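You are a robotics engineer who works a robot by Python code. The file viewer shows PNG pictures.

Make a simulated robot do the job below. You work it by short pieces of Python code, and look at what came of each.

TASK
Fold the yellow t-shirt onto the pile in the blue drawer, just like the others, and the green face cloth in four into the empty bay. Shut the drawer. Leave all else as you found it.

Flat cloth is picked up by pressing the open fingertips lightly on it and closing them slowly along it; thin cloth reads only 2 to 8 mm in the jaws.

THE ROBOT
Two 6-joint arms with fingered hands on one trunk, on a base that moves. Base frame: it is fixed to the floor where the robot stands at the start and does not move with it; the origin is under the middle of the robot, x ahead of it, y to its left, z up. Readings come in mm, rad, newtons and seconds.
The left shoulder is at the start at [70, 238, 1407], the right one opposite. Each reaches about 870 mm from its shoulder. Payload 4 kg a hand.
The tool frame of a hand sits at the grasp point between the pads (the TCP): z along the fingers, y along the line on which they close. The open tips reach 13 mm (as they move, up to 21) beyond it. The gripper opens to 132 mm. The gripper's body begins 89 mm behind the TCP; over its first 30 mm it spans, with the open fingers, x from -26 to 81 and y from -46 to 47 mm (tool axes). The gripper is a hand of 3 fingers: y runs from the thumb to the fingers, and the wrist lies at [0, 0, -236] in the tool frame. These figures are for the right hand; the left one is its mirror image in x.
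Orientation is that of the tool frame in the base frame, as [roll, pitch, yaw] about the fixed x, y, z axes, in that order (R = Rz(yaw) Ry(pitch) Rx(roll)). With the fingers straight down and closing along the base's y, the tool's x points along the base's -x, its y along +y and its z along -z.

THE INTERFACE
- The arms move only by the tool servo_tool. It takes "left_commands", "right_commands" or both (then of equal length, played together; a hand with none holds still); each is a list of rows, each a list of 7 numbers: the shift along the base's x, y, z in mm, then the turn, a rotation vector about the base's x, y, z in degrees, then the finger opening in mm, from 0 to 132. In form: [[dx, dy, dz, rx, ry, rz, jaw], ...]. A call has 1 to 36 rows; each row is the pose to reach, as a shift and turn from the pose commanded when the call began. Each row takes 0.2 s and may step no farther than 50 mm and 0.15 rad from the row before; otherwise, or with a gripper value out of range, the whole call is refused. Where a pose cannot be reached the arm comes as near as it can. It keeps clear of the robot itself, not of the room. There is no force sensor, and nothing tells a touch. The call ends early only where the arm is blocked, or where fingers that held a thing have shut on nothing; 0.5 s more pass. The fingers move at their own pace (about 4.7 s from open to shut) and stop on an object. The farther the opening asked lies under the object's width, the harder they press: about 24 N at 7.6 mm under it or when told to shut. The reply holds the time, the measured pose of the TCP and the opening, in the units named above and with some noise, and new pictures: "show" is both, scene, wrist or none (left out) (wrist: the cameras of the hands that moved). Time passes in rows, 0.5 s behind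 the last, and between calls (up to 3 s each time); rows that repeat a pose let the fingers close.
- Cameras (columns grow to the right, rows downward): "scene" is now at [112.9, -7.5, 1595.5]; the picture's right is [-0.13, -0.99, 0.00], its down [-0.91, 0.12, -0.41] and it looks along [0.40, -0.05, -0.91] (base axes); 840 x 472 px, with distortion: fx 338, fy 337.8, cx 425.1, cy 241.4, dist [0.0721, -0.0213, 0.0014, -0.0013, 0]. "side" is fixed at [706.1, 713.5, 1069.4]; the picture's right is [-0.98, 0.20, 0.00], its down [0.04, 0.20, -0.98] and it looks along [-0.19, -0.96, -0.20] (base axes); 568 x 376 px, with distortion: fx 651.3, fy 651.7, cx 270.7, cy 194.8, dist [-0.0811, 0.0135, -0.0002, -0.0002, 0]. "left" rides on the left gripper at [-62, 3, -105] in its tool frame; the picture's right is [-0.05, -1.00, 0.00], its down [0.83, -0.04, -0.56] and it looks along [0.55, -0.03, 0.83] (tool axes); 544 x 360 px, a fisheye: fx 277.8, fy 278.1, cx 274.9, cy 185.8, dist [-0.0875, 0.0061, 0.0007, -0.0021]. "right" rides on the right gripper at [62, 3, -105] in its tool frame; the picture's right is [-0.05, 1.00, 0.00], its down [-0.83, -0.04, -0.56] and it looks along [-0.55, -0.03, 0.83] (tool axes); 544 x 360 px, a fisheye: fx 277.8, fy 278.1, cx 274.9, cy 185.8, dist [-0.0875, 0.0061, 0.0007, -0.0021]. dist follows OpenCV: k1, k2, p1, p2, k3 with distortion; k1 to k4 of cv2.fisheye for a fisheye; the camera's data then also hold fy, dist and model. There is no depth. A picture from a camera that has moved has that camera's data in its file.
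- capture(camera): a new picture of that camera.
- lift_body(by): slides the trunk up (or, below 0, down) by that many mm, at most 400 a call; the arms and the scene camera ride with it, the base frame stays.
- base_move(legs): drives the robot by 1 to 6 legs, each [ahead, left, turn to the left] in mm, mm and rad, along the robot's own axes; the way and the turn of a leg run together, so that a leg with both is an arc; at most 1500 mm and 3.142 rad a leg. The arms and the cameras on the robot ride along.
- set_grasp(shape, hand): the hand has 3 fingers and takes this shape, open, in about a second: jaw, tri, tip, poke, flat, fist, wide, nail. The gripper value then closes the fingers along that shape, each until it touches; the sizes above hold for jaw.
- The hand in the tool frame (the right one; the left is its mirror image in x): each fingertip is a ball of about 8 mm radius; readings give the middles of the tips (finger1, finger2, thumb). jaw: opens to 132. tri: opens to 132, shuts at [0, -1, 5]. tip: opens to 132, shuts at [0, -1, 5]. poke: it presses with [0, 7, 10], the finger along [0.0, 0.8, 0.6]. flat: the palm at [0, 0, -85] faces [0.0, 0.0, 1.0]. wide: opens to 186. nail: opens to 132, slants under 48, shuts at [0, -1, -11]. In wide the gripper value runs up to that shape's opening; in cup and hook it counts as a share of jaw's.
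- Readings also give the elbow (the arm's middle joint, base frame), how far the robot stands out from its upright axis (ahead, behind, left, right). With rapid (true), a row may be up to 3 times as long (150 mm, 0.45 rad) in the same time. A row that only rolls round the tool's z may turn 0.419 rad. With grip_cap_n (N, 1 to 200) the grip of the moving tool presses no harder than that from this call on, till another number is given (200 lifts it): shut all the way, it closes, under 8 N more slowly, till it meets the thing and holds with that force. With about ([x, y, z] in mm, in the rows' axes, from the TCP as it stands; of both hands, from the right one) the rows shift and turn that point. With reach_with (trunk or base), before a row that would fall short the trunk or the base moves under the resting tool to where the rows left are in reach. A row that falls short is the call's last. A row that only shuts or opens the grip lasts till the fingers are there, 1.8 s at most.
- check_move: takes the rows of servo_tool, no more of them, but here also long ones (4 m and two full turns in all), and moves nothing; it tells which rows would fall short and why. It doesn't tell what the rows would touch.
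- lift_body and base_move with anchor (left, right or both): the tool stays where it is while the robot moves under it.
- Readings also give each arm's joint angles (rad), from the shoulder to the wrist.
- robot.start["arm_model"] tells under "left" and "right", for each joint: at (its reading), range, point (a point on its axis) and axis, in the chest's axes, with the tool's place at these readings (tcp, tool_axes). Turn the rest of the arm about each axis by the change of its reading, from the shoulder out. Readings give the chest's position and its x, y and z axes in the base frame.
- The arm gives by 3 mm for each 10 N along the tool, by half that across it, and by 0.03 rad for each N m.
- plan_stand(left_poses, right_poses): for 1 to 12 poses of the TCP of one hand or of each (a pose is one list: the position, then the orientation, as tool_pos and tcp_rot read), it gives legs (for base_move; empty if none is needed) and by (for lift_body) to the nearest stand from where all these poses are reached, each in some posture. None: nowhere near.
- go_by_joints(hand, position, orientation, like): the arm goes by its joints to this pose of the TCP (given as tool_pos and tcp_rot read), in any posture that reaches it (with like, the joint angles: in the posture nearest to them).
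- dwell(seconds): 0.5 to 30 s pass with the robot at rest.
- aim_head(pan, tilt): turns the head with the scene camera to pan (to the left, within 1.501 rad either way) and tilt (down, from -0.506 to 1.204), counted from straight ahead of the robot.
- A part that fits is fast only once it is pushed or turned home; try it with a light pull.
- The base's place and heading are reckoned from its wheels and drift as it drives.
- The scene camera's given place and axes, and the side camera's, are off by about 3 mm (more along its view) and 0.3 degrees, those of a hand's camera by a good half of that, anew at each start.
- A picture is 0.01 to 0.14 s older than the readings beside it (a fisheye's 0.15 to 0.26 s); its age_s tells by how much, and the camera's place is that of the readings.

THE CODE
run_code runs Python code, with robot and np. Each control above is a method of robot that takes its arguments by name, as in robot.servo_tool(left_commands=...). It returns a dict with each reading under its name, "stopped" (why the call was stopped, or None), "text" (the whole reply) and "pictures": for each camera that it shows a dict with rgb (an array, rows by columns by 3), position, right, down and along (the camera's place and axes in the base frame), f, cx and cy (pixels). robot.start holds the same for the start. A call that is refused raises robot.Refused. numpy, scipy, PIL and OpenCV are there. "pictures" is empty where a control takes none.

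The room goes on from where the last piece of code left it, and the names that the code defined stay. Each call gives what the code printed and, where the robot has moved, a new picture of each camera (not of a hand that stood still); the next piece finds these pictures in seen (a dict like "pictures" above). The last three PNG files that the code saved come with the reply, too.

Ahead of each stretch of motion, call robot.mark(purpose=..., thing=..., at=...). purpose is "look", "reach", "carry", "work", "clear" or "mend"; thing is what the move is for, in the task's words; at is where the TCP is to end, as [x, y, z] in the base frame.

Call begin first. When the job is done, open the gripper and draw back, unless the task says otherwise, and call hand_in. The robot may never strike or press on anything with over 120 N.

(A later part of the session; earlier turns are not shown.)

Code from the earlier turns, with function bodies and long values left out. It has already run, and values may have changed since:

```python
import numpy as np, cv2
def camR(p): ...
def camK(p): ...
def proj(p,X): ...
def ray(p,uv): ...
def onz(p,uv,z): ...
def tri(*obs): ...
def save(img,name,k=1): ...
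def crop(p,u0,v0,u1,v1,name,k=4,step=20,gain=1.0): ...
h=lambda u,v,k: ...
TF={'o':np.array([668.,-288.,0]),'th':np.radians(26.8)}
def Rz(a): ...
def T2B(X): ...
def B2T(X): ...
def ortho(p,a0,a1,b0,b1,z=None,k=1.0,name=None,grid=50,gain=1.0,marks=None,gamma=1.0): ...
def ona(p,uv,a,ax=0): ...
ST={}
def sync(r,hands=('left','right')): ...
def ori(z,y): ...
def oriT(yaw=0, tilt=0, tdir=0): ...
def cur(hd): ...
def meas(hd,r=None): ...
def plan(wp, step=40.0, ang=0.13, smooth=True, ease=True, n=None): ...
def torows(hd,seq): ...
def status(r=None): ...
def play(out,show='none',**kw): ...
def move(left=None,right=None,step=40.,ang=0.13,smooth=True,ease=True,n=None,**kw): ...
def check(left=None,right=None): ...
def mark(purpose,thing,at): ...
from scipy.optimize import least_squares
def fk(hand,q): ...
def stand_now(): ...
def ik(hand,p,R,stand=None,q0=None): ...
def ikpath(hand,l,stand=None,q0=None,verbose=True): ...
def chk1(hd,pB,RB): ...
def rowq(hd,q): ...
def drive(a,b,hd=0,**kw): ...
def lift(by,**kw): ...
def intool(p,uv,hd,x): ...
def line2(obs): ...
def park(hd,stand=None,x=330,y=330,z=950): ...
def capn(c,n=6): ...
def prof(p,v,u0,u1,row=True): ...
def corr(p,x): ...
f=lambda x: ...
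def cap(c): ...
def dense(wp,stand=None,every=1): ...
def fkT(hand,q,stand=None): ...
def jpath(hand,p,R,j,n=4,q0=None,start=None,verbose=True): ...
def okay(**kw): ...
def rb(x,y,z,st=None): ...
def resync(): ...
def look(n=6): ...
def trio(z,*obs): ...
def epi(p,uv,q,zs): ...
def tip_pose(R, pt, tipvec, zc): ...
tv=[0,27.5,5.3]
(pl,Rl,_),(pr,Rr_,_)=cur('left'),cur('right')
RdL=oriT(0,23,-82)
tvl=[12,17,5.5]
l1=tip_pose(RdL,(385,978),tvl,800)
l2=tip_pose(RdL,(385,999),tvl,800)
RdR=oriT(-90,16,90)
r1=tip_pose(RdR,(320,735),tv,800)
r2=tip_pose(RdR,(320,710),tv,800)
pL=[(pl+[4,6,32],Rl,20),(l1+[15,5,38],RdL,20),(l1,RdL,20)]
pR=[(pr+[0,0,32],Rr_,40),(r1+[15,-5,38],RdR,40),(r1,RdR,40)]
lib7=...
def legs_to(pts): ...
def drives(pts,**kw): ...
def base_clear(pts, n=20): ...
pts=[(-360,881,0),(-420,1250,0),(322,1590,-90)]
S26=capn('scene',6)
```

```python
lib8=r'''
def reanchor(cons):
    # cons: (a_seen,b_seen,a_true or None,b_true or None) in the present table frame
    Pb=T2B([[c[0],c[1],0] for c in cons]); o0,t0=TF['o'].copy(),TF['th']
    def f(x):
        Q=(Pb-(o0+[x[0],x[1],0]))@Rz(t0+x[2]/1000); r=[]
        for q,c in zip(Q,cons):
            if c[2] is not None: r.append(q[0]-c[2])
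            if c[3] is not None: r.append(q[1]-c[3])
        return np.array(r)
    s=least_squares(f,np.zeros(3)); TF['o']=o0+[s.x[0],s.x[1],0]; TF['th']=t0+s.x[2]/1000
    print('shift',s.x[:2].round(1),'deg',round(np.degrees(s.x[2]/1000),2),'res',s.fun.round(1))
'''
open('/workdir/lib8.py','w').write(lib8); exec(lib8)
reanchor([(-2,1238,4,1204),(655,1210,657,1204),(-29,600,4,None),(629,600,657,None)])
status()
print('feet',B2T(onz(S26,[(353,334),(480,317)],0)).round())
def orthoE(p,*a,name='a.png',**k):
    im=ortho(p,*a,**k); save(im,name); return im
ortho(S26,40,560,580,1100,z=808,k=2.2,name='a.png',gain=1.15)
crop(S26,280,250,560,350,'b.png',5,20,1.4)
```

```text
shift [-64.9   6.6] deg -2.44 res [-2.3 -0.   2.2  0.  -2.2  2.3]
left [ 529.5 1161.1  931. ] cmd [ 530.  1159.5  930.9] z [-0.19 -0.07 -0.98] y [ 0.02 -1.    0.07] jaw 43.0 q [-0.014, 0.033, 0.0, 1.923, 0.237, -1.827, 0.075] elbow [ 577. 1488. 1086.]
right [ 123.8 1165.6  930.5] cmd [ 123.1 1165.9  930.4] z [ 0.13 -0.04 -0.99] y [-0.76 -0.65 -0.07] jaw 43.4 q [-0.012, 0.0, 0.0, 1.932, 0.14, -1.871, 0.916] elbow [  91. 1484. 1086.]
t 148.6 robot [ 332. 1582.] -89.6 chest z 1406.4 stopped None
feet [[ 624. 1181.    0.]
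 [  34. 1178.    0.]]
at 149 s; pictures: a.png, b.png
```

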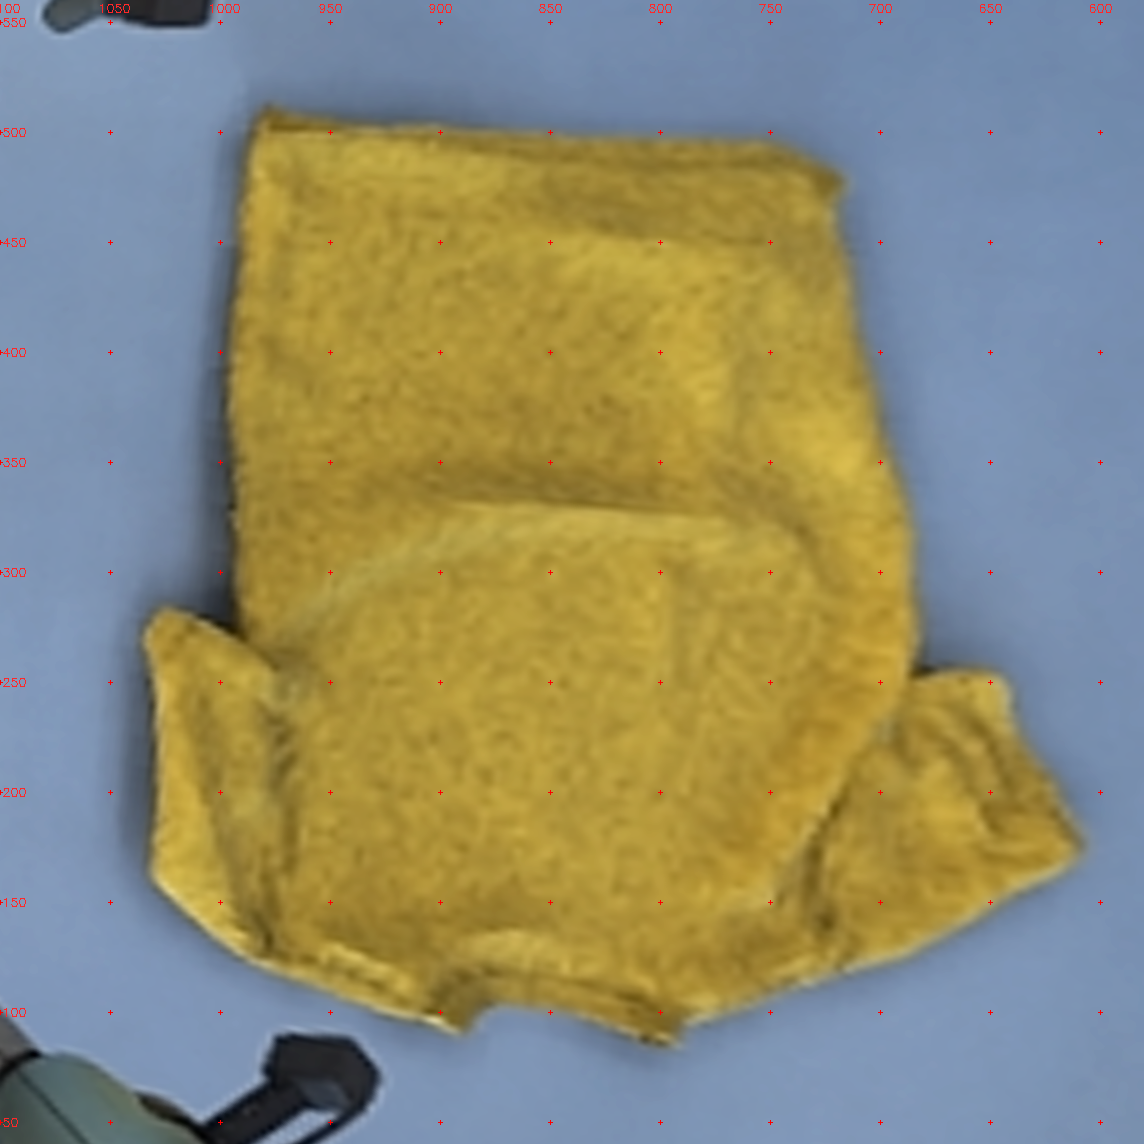

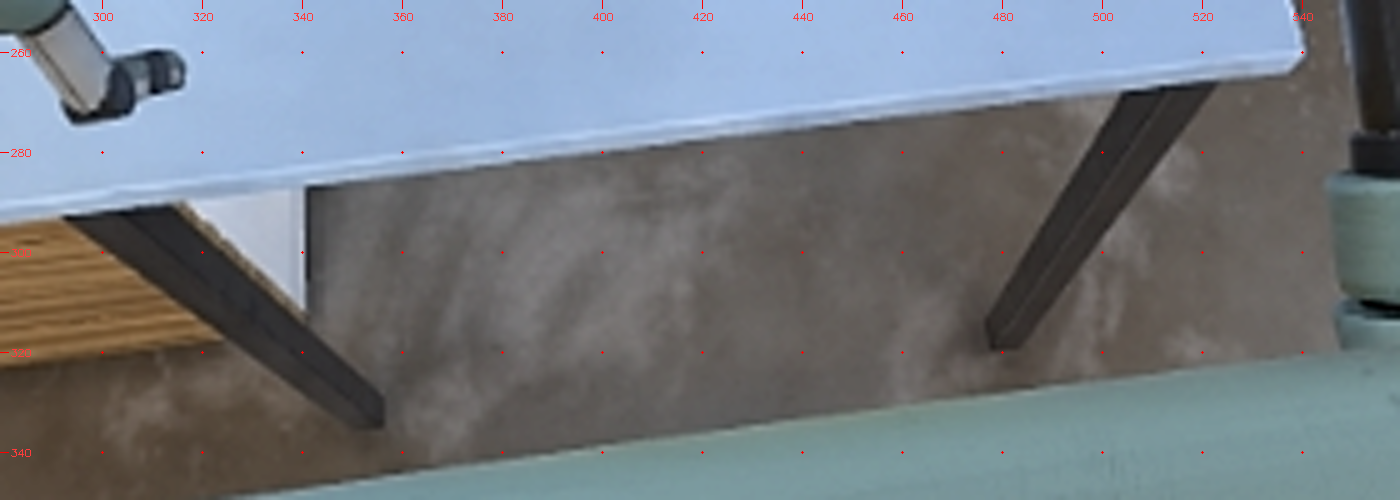

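```python
r=drive(329,1345,-90); resync()
RnL=oriT(-90,14,-163); RnR=oriT(-90,15,-16)
NL=np.array([478.,974,815]); NR=np.array([188.,1014,816])
_=ikpath('left',[(NL+[8,0,70],RnL),(NL,RnL)]); _=ikpath('right',[(NR+[-10,0,70],RnR),(NR,RnR)])
pL=[(NL+[10,0,75],RnL,40)]; pR=[(NR+[-14,0,75],RnR,40)]
if okay(left=pL+[(NL,RnL,40)],right=pR+[(NR,RnR,40)]):
    move(left=pL,right=pR); status()
    S27,L27,R27=look(6)
    a=ortho(L27,380,540,900,1060,z=808,k=4,gain=1.5,grid=20); b=ortho(R27,110,270,920,1080,z=812,k=4,gain=1.2,grid=20)
    save(np.hstack([a,b]),'b.png')
    ortho(S27,40,560,580,1100,z=808,k=1.8,name='a.png',gain=1.15)
```

```text
left [526.  916.9 930.6] cmd [526.  916.9 930.6] z [-0.2  -0.07 -0.98] y [ 0.01 -1.    0.07] jaw 43.0 q [-0.012, 0.033, 0.0, 1.923, 0.237, -1.827, 0.075] elbow [ 574. 1244. 1086.]
right [120.4 923.7 930.4] cmd [120.4 923.7 930.4] z [ 0.13 -0.04 -0.99] y [-0.76 -0.65 -0.07] jaw 43.4 q [-0.012, 0.002, 0.0, 1.932, 0.14, -1.871, 0.916] elbow [  89. 1244. 1086.]
t 151.0 robot [ 326. 1341.] -89.8 chest z 1406.4 stopped None
resync left [ 1.1 -1.1  0.1] 0.12
resync right [-1.1  0.1 -0. ] 0.06
l [486. 974. 885.] q [-0.21 -0.11  1.95  0.13 -1.68 -0.01] err 0.0 elbow [ 530. 1306. 1089.] wrist [ 541.  991. 1114.]
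l [478. 974. 815.] q [-0.2  -0.11  1.73  0.13 -1.46 -0.04] err 0.0 elbow [ 530. 1304. 1089.] wrist [ 533.  991. 1044.]
r [ 178. 1014.  886.] q [-0.34 -0.15  2.06  0.12 -1.66 -0.04] err 0.0 elbow [ 136. 1347. 1098.] wrist [ 119. 1031. 1114.]
r [ 188. 1014.  816.] q [-0.33 -0.15  1.83  0.12 -1.44 -0.06] err 0.0 elbow [ 136. 1343. 1097.] wrist [ 129. 1031. 1044.]
10 rows: every row is in reach
left [487.8 976.3 890.3] cmd [488. 974. 890.] z [-0.23 -0.07 -0.97] y [ 0.01 -1.    0.07] jaw 40.0 q [-0.216, -0.099, 0.0, 1.983, 0.138, -1.696, -0.007] elbow [ 532. 1309. 1089.]
right [ 174.7 1014.2  891.1] cmd [ 174. 1014.  891.] z [ 0.25 -0.07 -0.97] y [-0.01 -1.    0.07] jaw 39.9 q [-0.344, -0.138, 0.0, 2.084, 0.127, -1.67, -0.035] elbow [ 133. 1349. 1098.]
t 153.1 robot [ 326. 1341.] -89.8 chest z 1406.4 stopped None
at 153 s; pictures: scene, right, left, side, b.png, a.png
```

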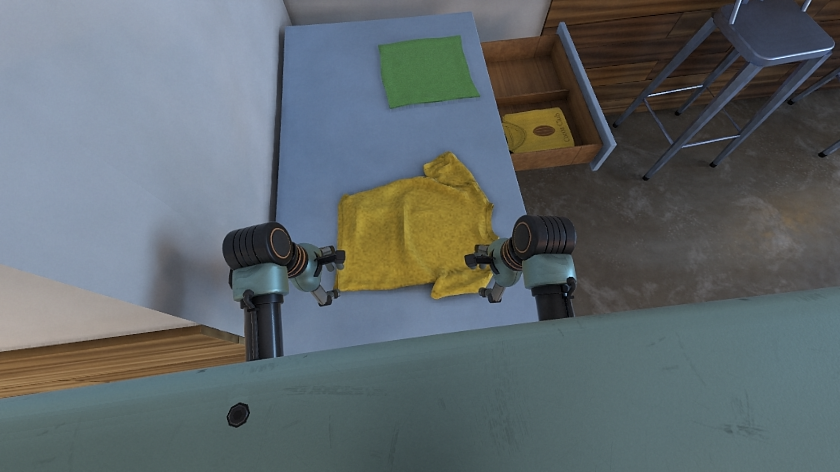

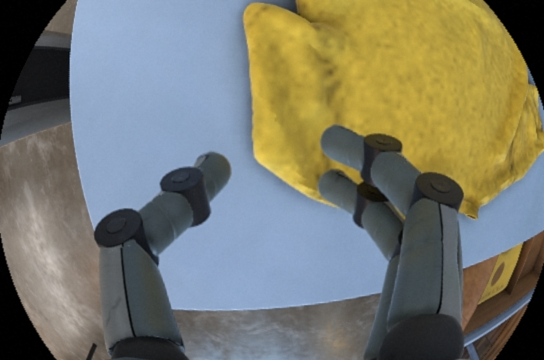

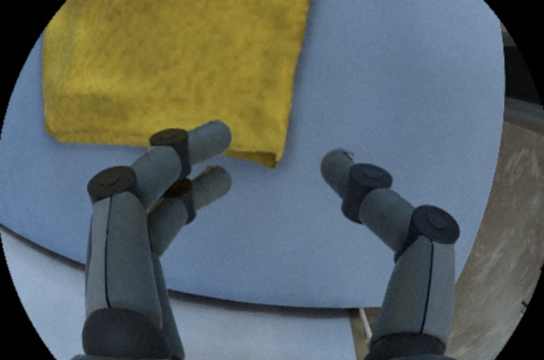

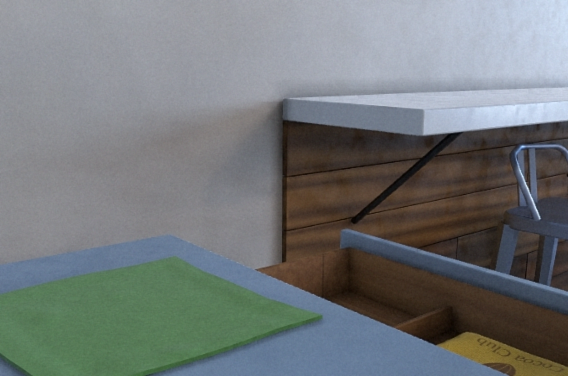

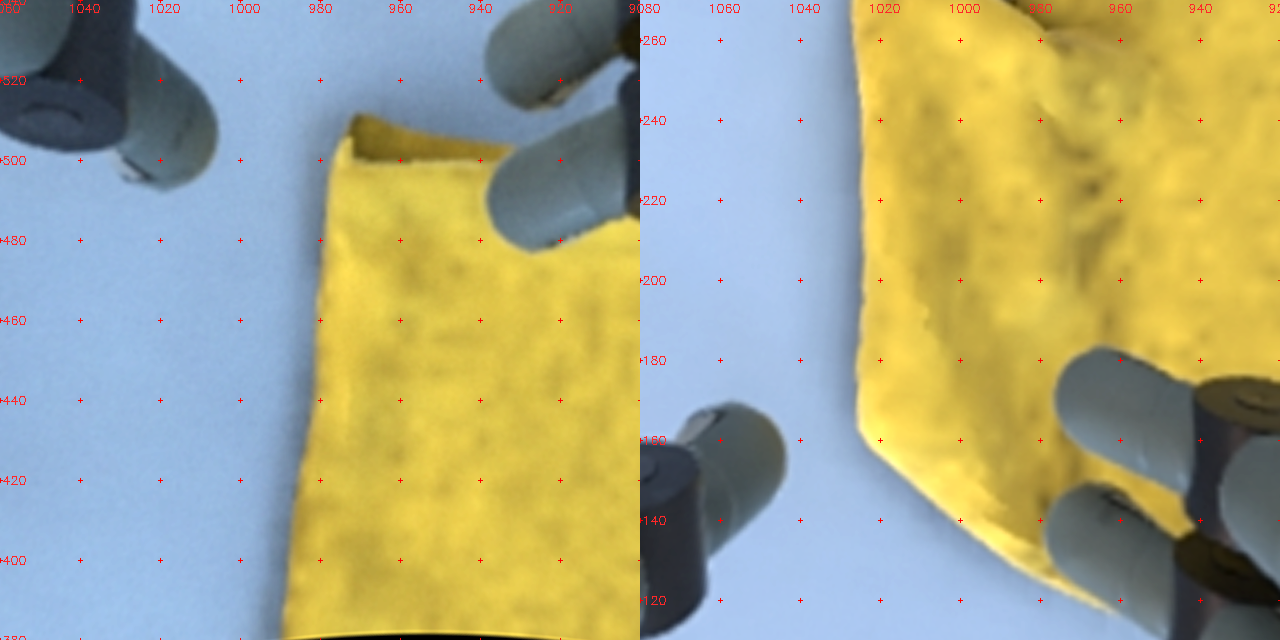

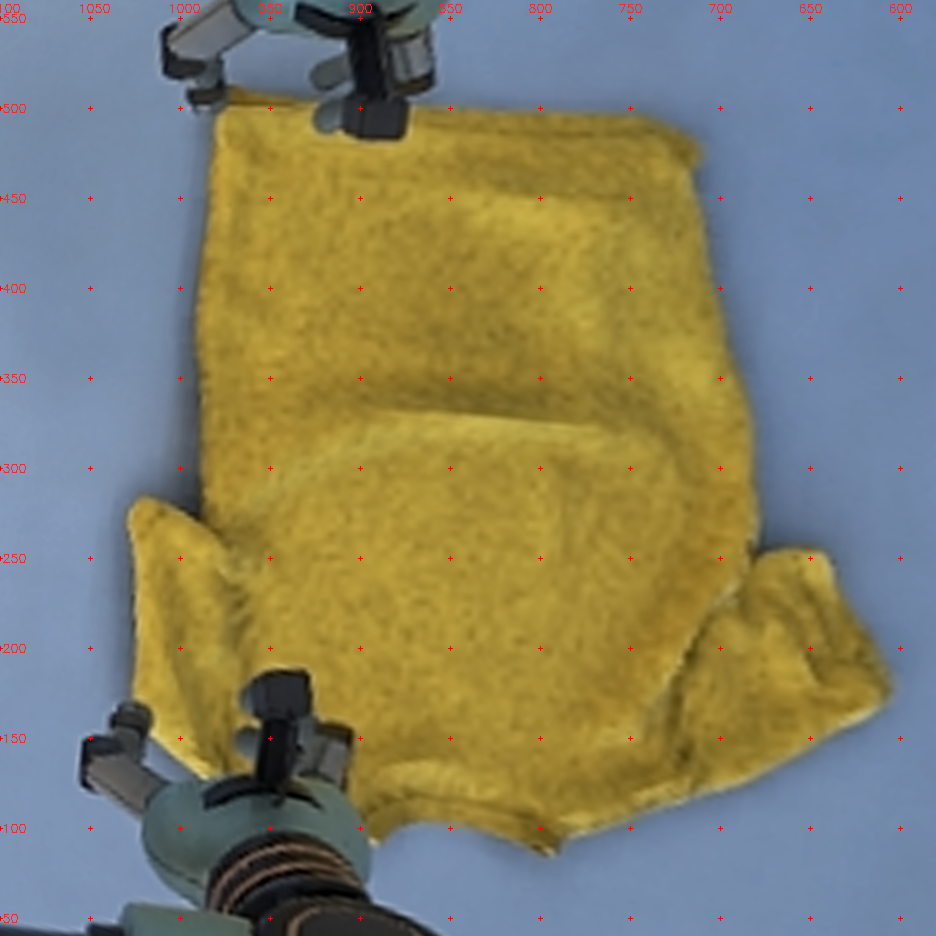

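```python
RnL=oriT(-90,14,-157); RnR=oriT(-90,15,-21)
NL=np.array([472.,967,814.5]); NR=np.array([186.,1013,815])
pL=[(NL+[3,0,28],RnL,32),(NL,RnL,32)]; pR=[(NR+[-3,0,28],RnR,36),(NR,RnR,36)]
def pinch_pics(A):
    save(np.clip(1.3*np.vstack([A,np.hstack([cap('left')['rgb'],cap('right')['rgb']])]),0,255),'a.png',1.5)
if okay(left=pL,right=pR):
    move(left=pL,right=pR,step=[28,14]); status()
    A=np.hstack([cap('left')['rgb'],cap('right')['rgb']])
    r=move(left=[(None,None,0)],right=[(None,None,0)],n=1); print(r['left_fingertips'],r['right_fingertips']); status()
    pinch_pics(A)
```

```text
2 rows: every row is in reach
left [471.7 969.5 817. ] cmd [472.  967.  814.5] z [-0.22 -0.09 -0.97] y [ 0.01 -1.    0.09] jaw 31.3 q [-0.206, -0.133, 0.0, 1.733, 0.101, -1.44, -0.04] elbow [ 522. 1305. 1090.]
right [ 187.1 1013.9  817.3] cmd [ 186. 1013.  815.] z [ 0.24 -0.09 -0.97] y [-0.01 -1.    0.09] jaw 36.6 q [-0.34, -0.154, 0.0, 1.841, 0.106, -1.421, -0.072] elbow [ 138. 1347. 1099.]
t 154.4 robot [ 326. 1341.] -89.8 chest z 1406.7 stopped None
[[-11.6, -2.2, 3.8], [11.9, 8.9, 5.1], [0.1, -3.7, 3.5]] [[11.9, 7.2, 7.1], [-12.1, 7.7, 3.9], [0.0, -6.2, 5.1]]
left [471.8 967.7 816.4] cmd [472.  967.  814.5] z [-0.22 -0.1  -0.97] y [ 0.01 -1.    0.1 ] jaw 0.0 q [-0.208, -0.133, 0.0, 1.735, 0.099, -1.433, -0.042] elbow [ 522. 1305. 1090.]
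right [ 187.  1011.2  817.1] cmd [ 186. 1013.  815.] z [ 0.24 -0.1  -0.97] y [-0.01 -1.    0.1 ] jaw 0.0 q [-0.34, -0.154, 0.0, 1.843, 0.106, -1.414, -0.073] elbow [ 138. 1347. 1098.]
t 156.7 robot [ 326. 1341.] -89.8 chest z 1406.4 stopped None
at 157 s; pictures: scene, right, left, side, a.png
```

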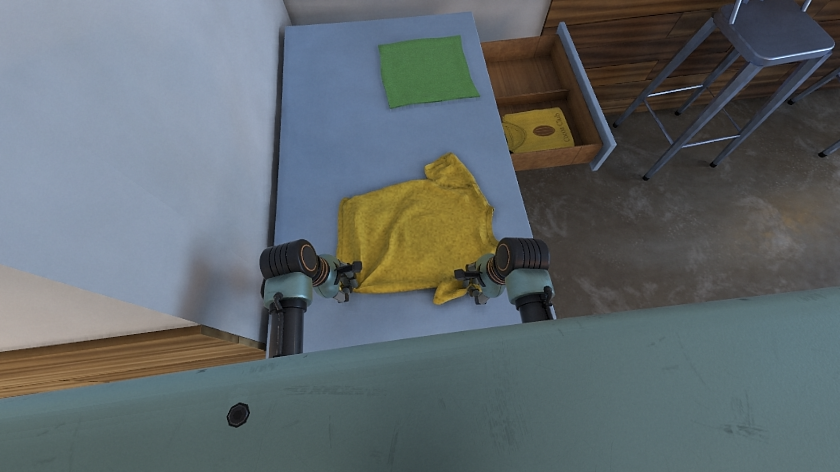

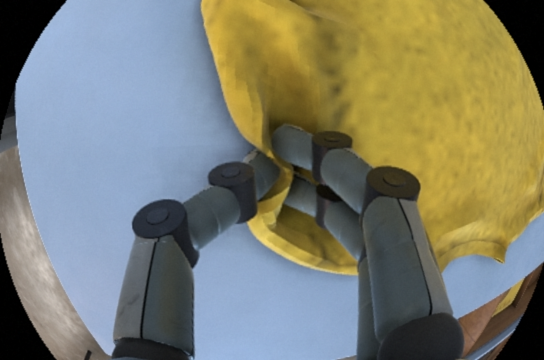

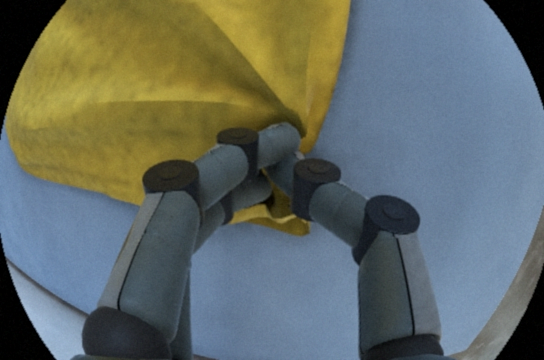

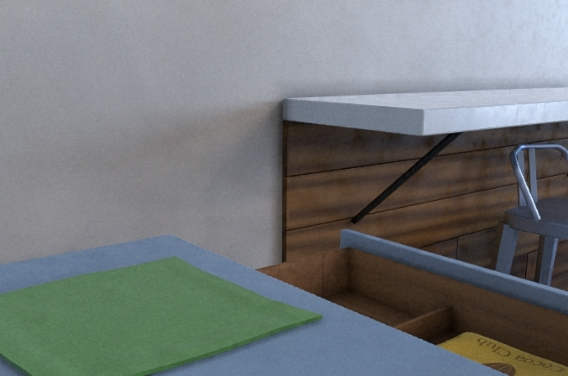

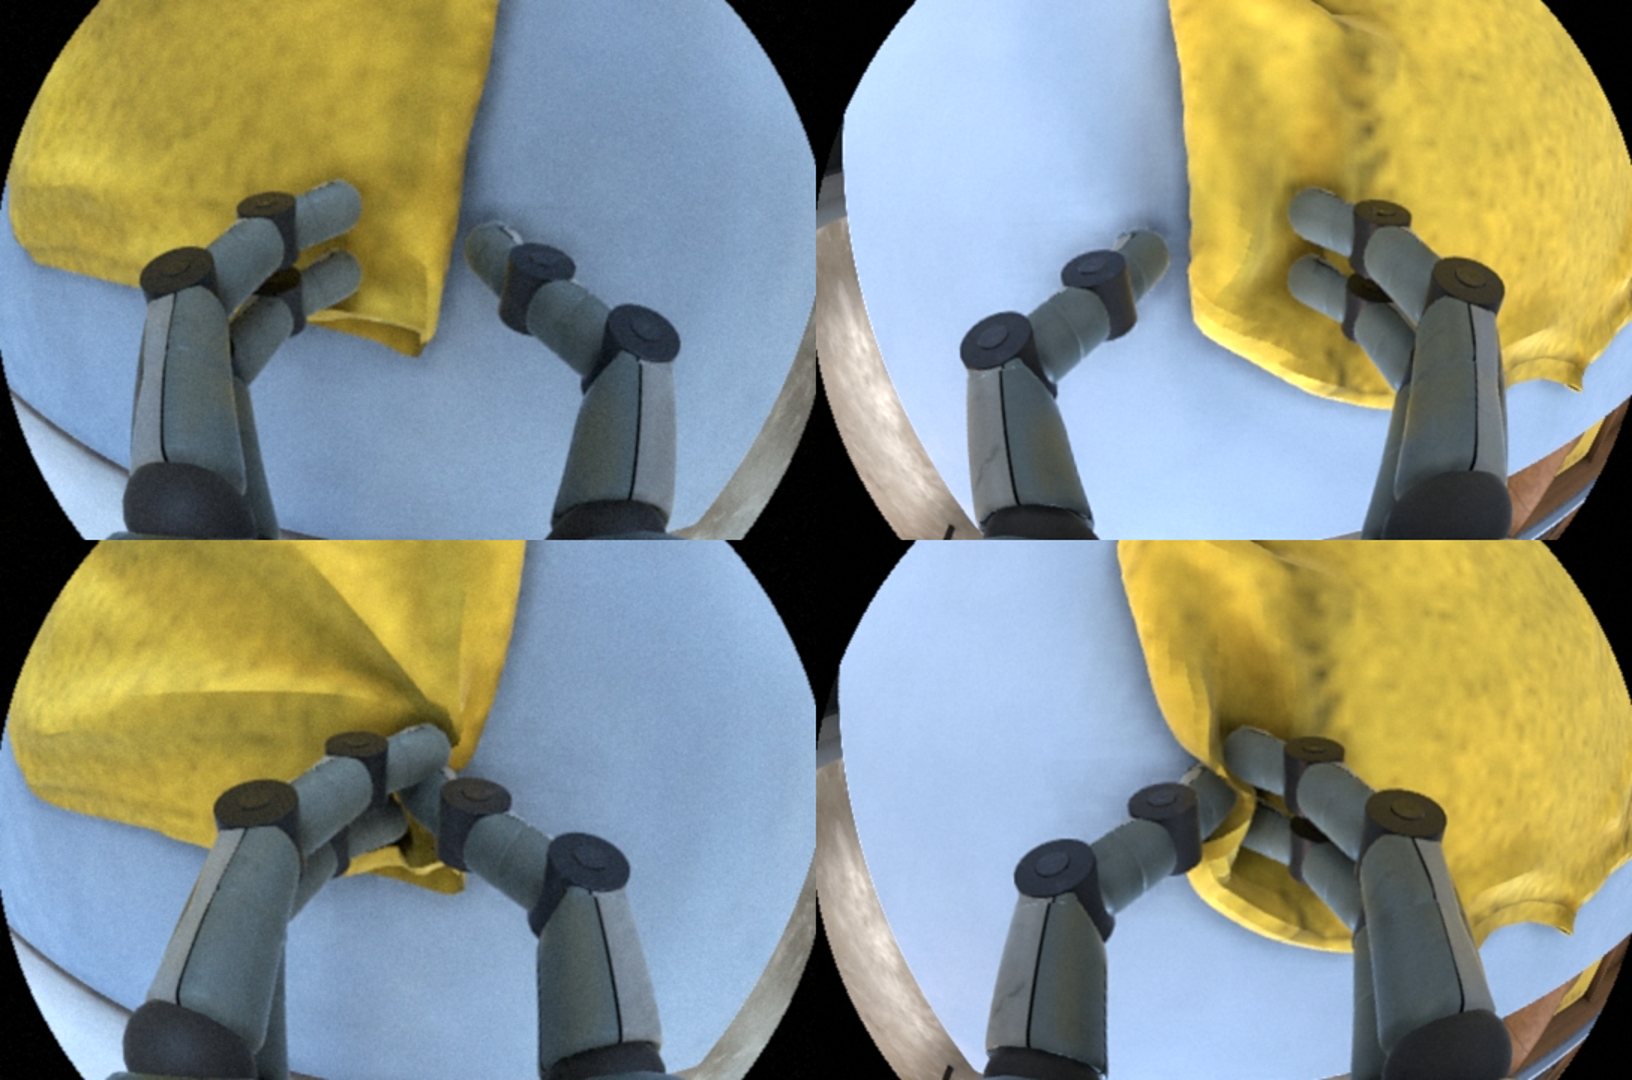

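```python
qL=[([473,958,838],oriT(-90,14,-170),0),([474,930,848],oriT(-90,17,150),0),([474,903,829],oriT(-90,25,127),0)]
qR=[([185,992,862],oriT(-90,15,-8),0),([184,925,882],oriT(-90,18,30),0),([184,862,833],oriT(-90,25,53),0)]
_=ikpath('left',qL); _=ikpath('right',qR)
if okay(left=qL,right=qR):
    mark('work','yellow t-shirt first side fold',qR[-1][0])
    r=move(left=qL,right=qR,step=20); status(); print(r['left_fingertips'],r['right_fingertips'])
    S28,L28,R28=look(6)
    ortho(S28,40,560,580,1100,z=812,k=2,name='a.png',gain=1.15)
    save(np.clip(1.3*np.hstack([L28['rgb'],R28['rgb']]),0,255),'b.png',1.7)
```

```text
l [473 958 838] q [-0.13 -0.12  1.73  0.12 -1.56 -0.02] err 0.0 elbow [ 526. 1284. 1088.] wrist [ 529.  968. 1067.]
l [474 930 848] q [ 0.09 -0.09  1.51  0.17 -1.75  0.03] err 0.0 elbow [ 537. 1212. 1092.] wrist [ 534.  895. 1074.]
l [474 903 829] q [ 0.36 -0.06  1.06  0.21 -1.77  0.03] err 0.0 elbow [ 544. 1131. 1119.] wrist [ 534.  823. 1043.]
r [185 992 862] q [-0.24 -0.14  1.9   0.12 -1.63 -0.02] err 0.0 elbow [ 134. 1317. 1092.] wrist [ 124. 1001. 1090.]
r [184 925 882] q [ 0.11 -0.09  1.59  0.19 -1.86  0.06] err 0.0 elbow [ 118. 1205. 1093.] wrist [ 121.  889. 1107.]
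r [184 862 833] q [ 0.53 -0.06  0.81  0.22 -1.69  0.03] err 0.0 elbow [ 109. 1083. 1147.] wrist [ 124.  782. 1047.]
7 rows: every row is in reach
left [473.7 904.9 829.8] cmd [474. 903. 829.] z [-0.26  0.33 -0.91] y [-0.04 -0.94 -0.33] jaw 0.0 q [0.328, -0.063, 0.0, 1.122, 0.215, -1.785, 0.042] elbow [ 544. 1138. 1114.]
right [184.5 861.9 833.1] cmd [184. 862. 833.] z [ 0.25  0.34 -0.91] y [ 0.04 -0.94 -0.34] jaw 0.0 q [0.504, -0.065, 0.0, 0.867, 0.216, -1.707, 0.037] elbow [ 110. 1089. 1141.]
t 159.6 robot [ 326. 1341.] -89.8 chest z 1406.4 stopped None
[[-12.3, -0.3, 4.7], [11.7, 6.8, 4.6], [0.2, -2.1, 2.8]] [[12.5, 5.9, 6.3], [-12.0, 7.2, 3.1], [0.0, -6.2, 5.1]]
at 160 s; pictures: scene, right, left, side, a.png, b.png
```

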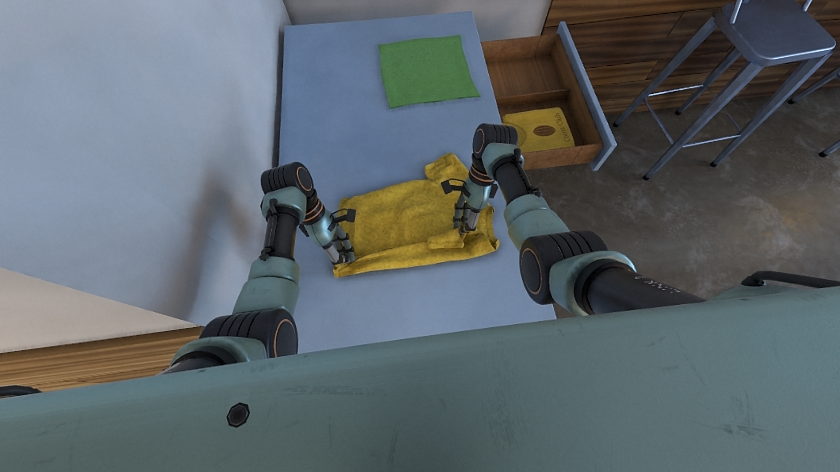

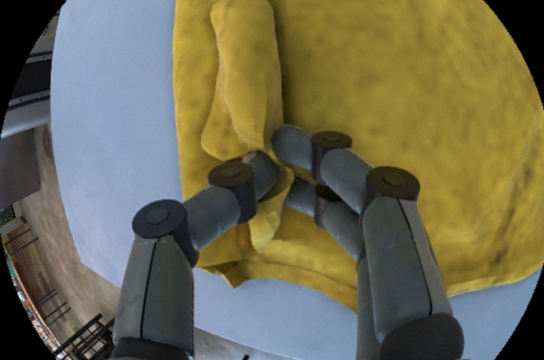

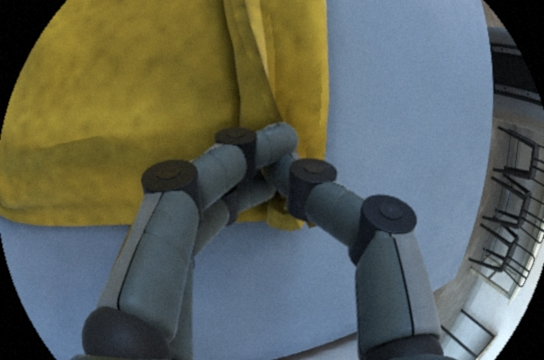

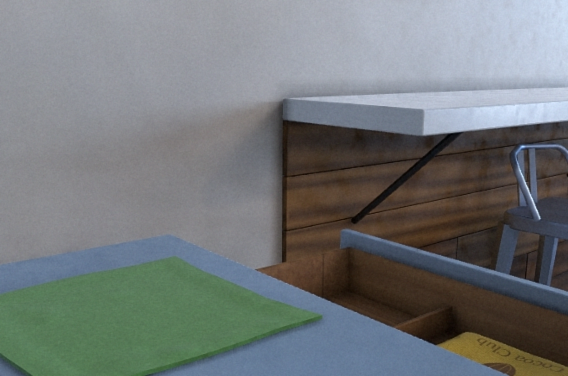

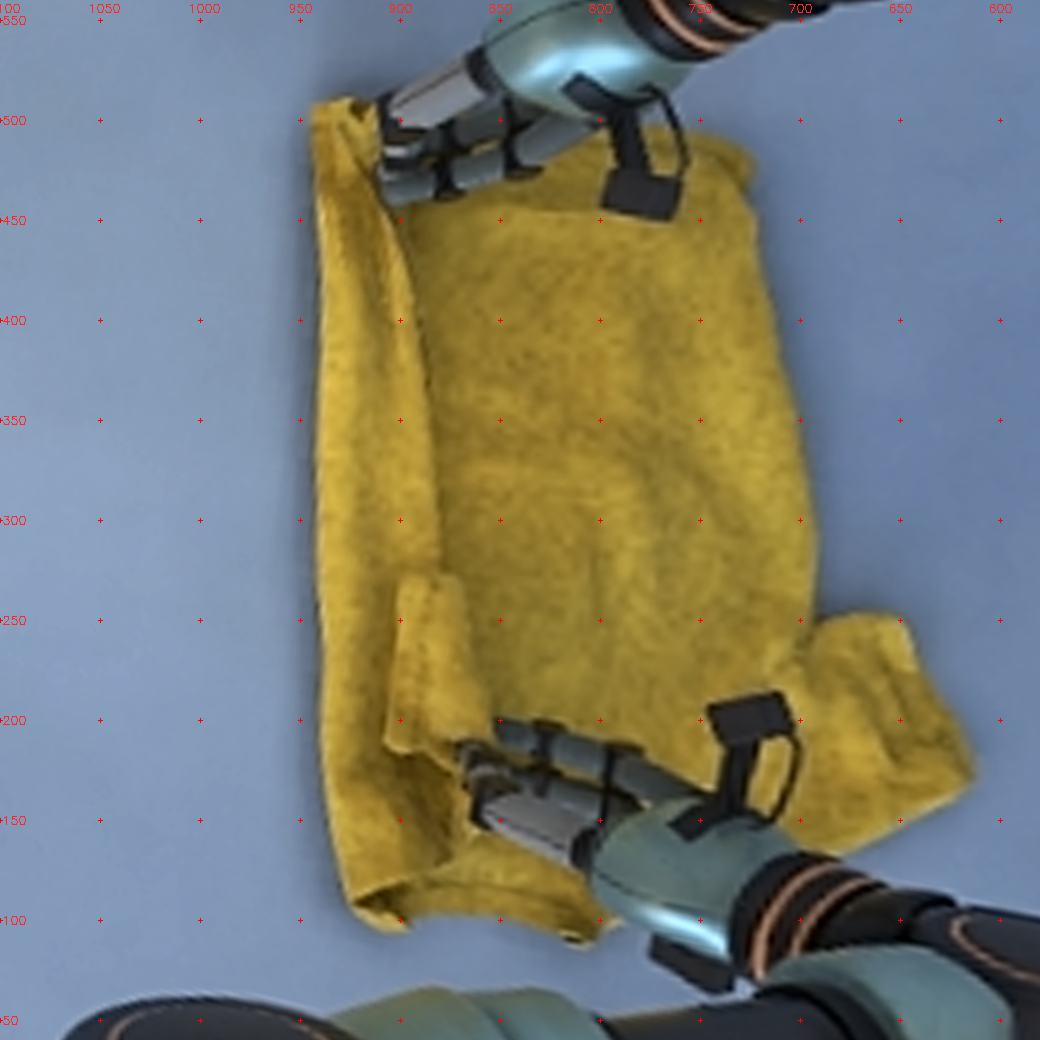

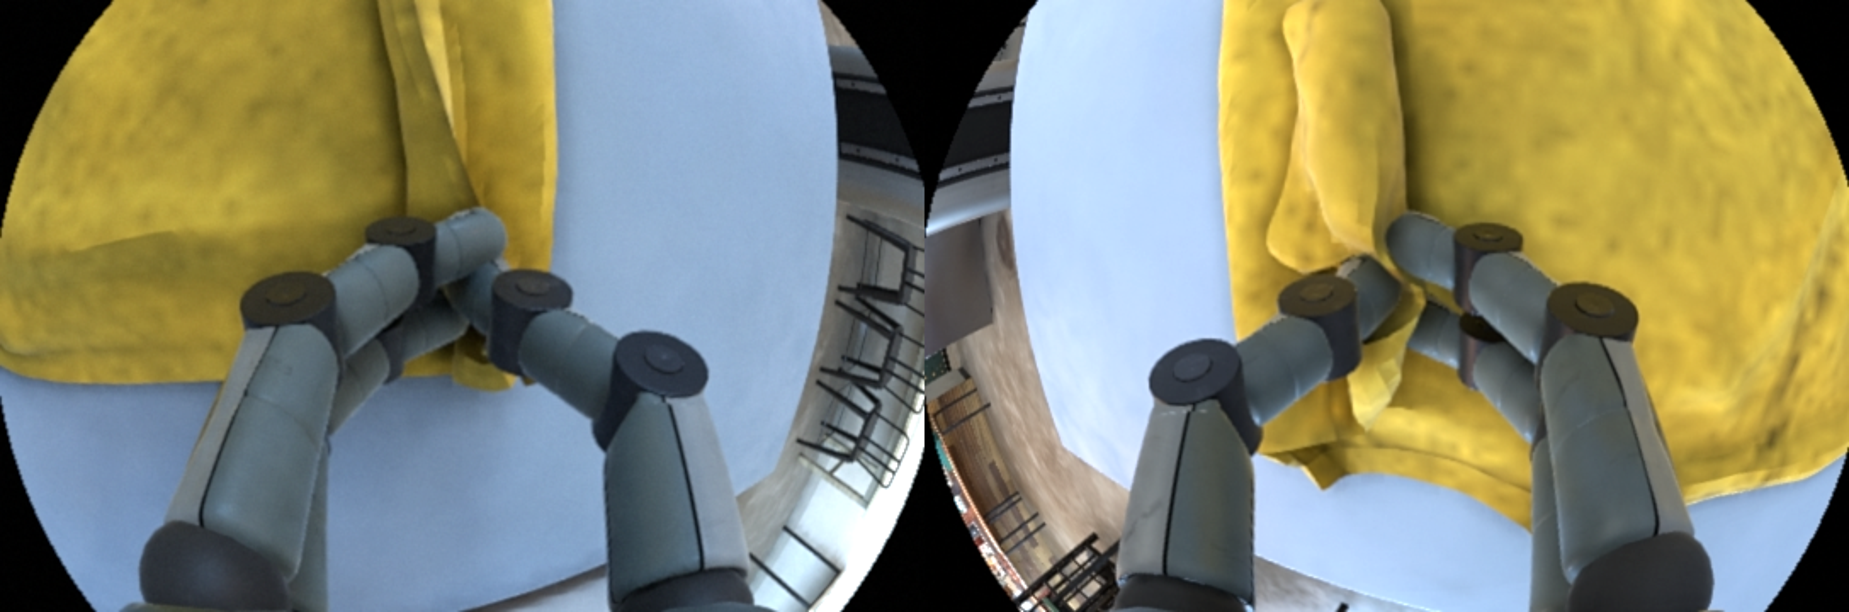

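```python
aL=[([474,891,825],None,0)]; aR=[([184,857,828],None,0)]
bL=[([474,868,824],oriT(-90,14,175),26),([474,855,895],oriT(-90,12,-175),34)]
bR=[([184,830,827],oriT(-90,15,5),26),([180,815,895],oriT(-90,12,-5),34)]
if okay(left=aL+bL,right=aR+bR):
    move(left=aL,right=aR,step=8)
    mark('clear','yellow t-shirt first side fold',bR[-1][0])
    move(left=[(None,None,22)],right=[(None,None,22)],n=1)
    move(left=bL,right=bR,step=[12,28]); status()
    S29,L29,R29=look(6)
    ortho(S29,40,560,580,1100,z=812,k=2,name='a.png',gain=1.15)
    save(np.clip(1.3*np.hstack([L29['rgb'],R29['rgb']]),0,255),'b.png',1.7)
```

```text
6 rows: every row is in reach
left [473.5 856.7 895.1] cmd [474. 855. 895.] z [-0.21 -0.02 -0.98] y [-0.   -1.    0.02] jaw 32.7 q [0.19, -0.119, 0.0, 1.562, 0.093, -1.726, 0.031] elbow [ 527. 1180. 1100.]
right [181.4 814.9 894.6] cmd [180. 815. 895.] z [ 0.21 -0.02 -0.98] y [-0.   -1.    0.02] jaw 32.9 q [0.328, -0.103, 0.0, 1.377, 0.113, -1.677, 0.044] elbow [ 122. 1138. 1115.]
t 164.0 robot [ 326. 1341.] -89.8 chest z 1406.4 stopped None
at 164 s; pictures: scene, right, left, side, a.png, b.png
```

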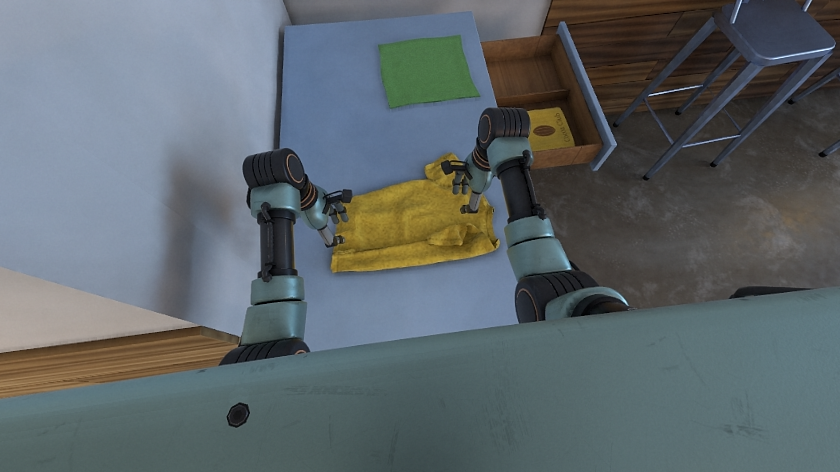

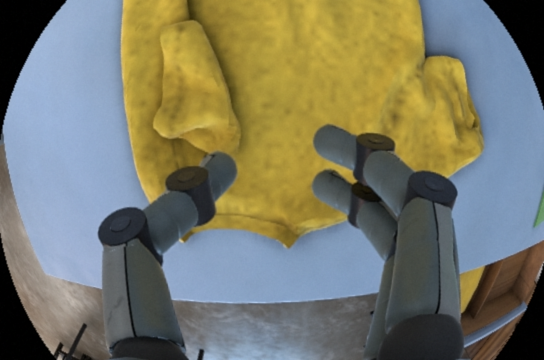

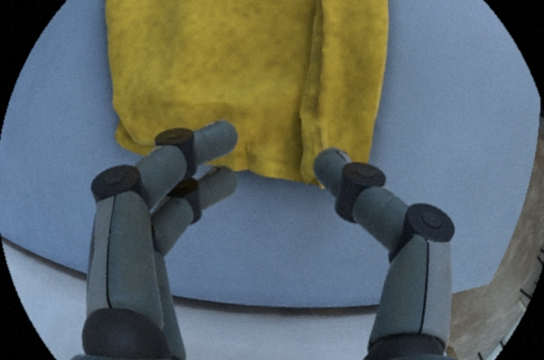

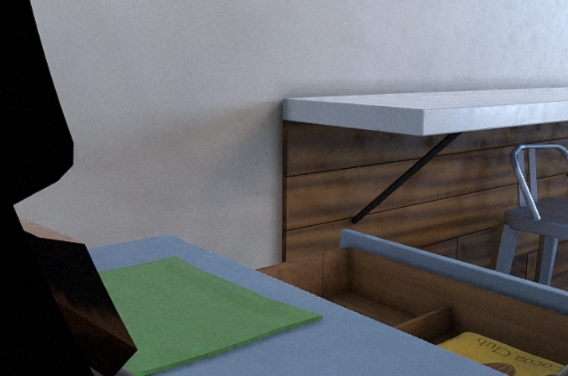

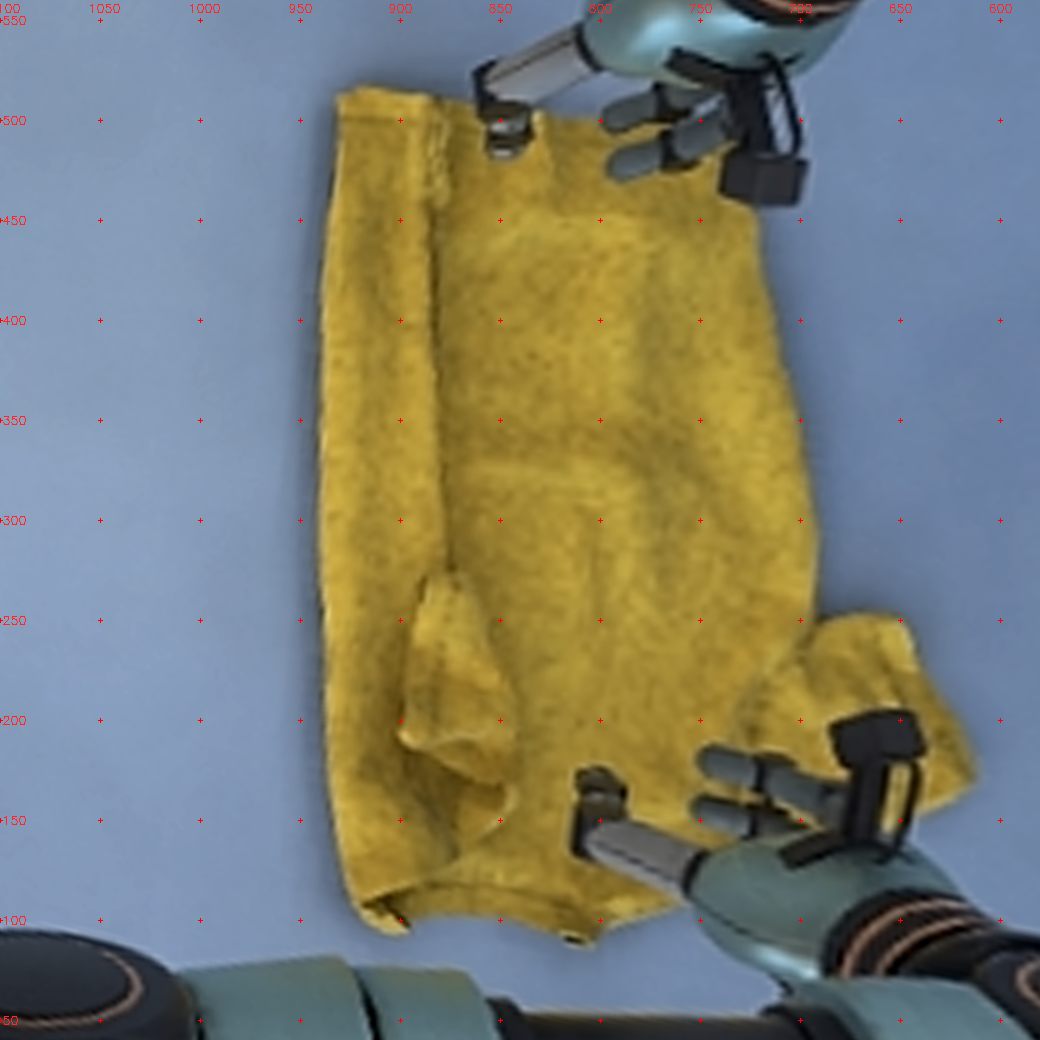

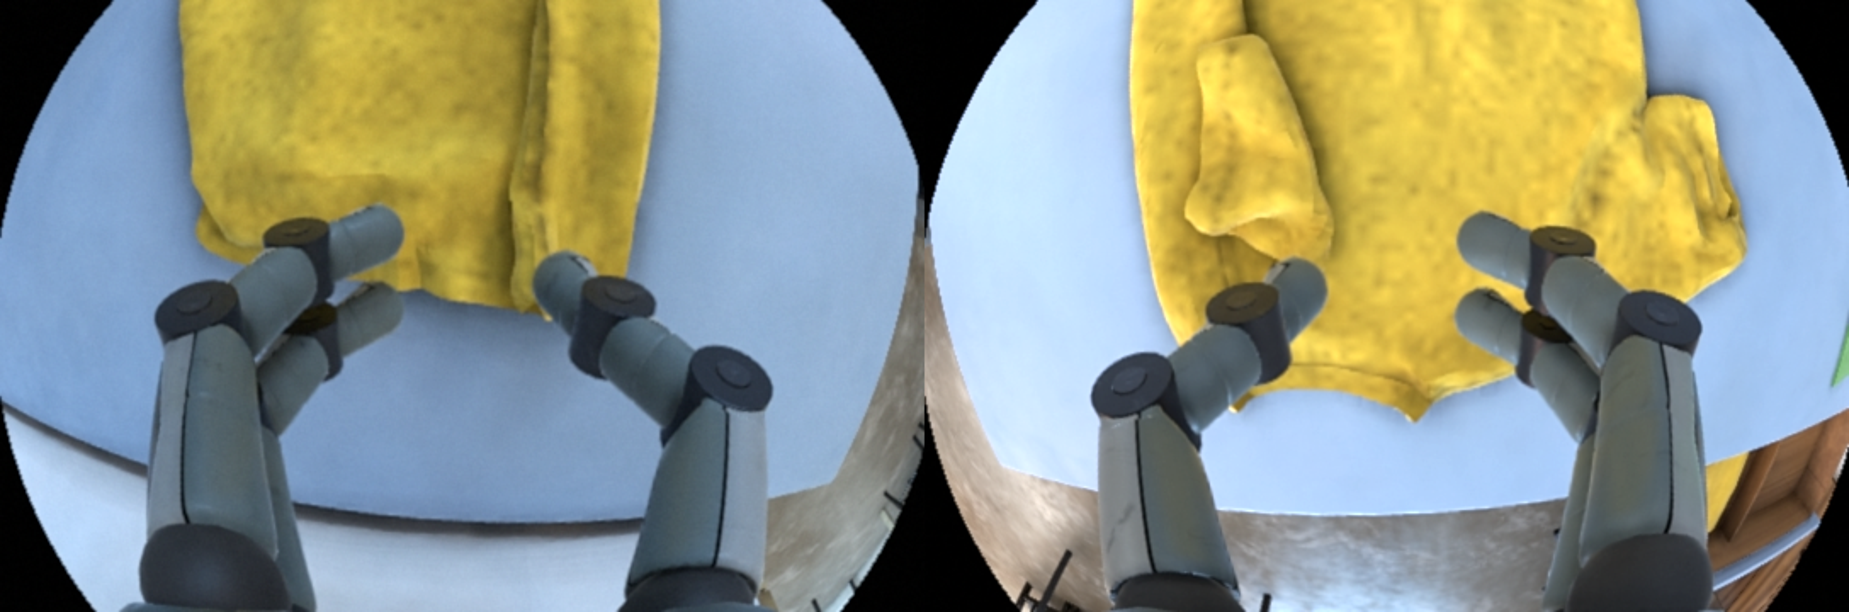

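```python
mark('reach','yellow t-shirt other side',[330,690,816])
r=drive(328,1230,-90); resync()
RfL=oriT(-90,12,-155); RfR=oriT(-70,13,-2)
FL=np.array([466.,733,814.5]); FR=np.array([195.,637,814.5])
_=ikpath('left',[(FL+[8,0,60],RfL),(FL,RfL)]); _=ikpath('right',[(FR+[-10,0,60],RfR),(FR,RfR)])
pL=[(FL+[8,5,65],RfL,32)]; pR=[(FR+[-10,5,65],RfR,34)]
if okay(left=pL+[(FL,RfL,32)],right=pR+[(FR,RfR,34)]):
    move(left=pL,right=pR); status()
    S30,L30,R30=look(6)
    a=ortho(L30,380,540,670,830,z=808,k=4,gain=1.5,grid=20); b=ortho(R30,110,270,580,740,z=808,k=4,gain=1.2,grid=20)
    save(np.hstack([a,b]),'b.png')
    ortho(S30,40,560,580,1000,z=810,k=1.8,name='a.png',gain=1.15)
```

```text
left [471.7 743.1 894.8] cmd [471.7 743.1 894.8] z [-0.21 -0.02 -0.98] y [-0.01 -1.    0.02] jaw 32.9 q [0.19, -0.119, 0.0, 1.564, 0.093, -1.728, 0.031] elbow [ 526. 1066. 1100.]
right [178.3 702.8 894.9] cmd [178.3 702.8 894.9] z [ 0.21 -0.02 -0.98] y [-0.   -1.    0.02] jaw 32.9 q [0.326, -0.101, 0.0, 1.381, 0.115, -1.681, 0.044] elbow [ 121. 1027. 1114.]
t 165.9 robot [ 328. 1228.] -90.4 chest z 1406.3 stopped None
resync left [ 1.1 -1.2  0.1] 0.1
resync right [-0.8 -0.5 -0.1] 0.1
l [474. 733. 874.] q [ 0.17 -0.12  1.52  0.07 -1.6   0.03] err 0.0 elbow [ 526. 1070. 1098.] wrist [ 519.  754. 1106.]
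l [466. 733. 814.] q [ 0.18 -0.12  1.3   0.07 -1.4   0.01] err 0.0 elbow [ 526. 1066. 1100.] wrist [ 511.  754. 1046.]
r [185. 637. 874.] q [ 0.61 -0.09  0.87  0.16 -1.47 -0.32] err 0.0 elbow [ 115.  950. 1162.] wrist [ 132.  639. 1105.]
r [195. 637. 814.] q [ 0.75 -0.09  0.42  0.17 -1.16 -0.36] err 0.0 elbow [ 117.  917. 1195.] wrist [ 142.  639. 1045.]
6 rows: every row is in reach
left [473.4 740.2 879.7] cmd [474.  738.  879.5] z [-0.19 -0.09 -0.98] y [ 0.01 -1.    0.09] jaw 31.2 q [0.145, -0.127, 0.0, 1.571, 0.063, -1.618, 0.021] elbow [ 523. 1081. 1096.]
right [185.6 642.6 880.2] cmd [185.  642.  879.5] z [ 0.22 -0.01 -0.97] y [ 0.33 -0.94  0.08] jaw 32.9 q [0.567, -0.087, 0.0, 0.963, 0.152, -1.515, -0.311] elbow [ 117.  961. 1154.]
t 167.2 robot [ 328. 1228.] -90.4 chest z 1406.4 stopped None
at 167 s; pictures: scene, right, left, side, b.png, a.png
```

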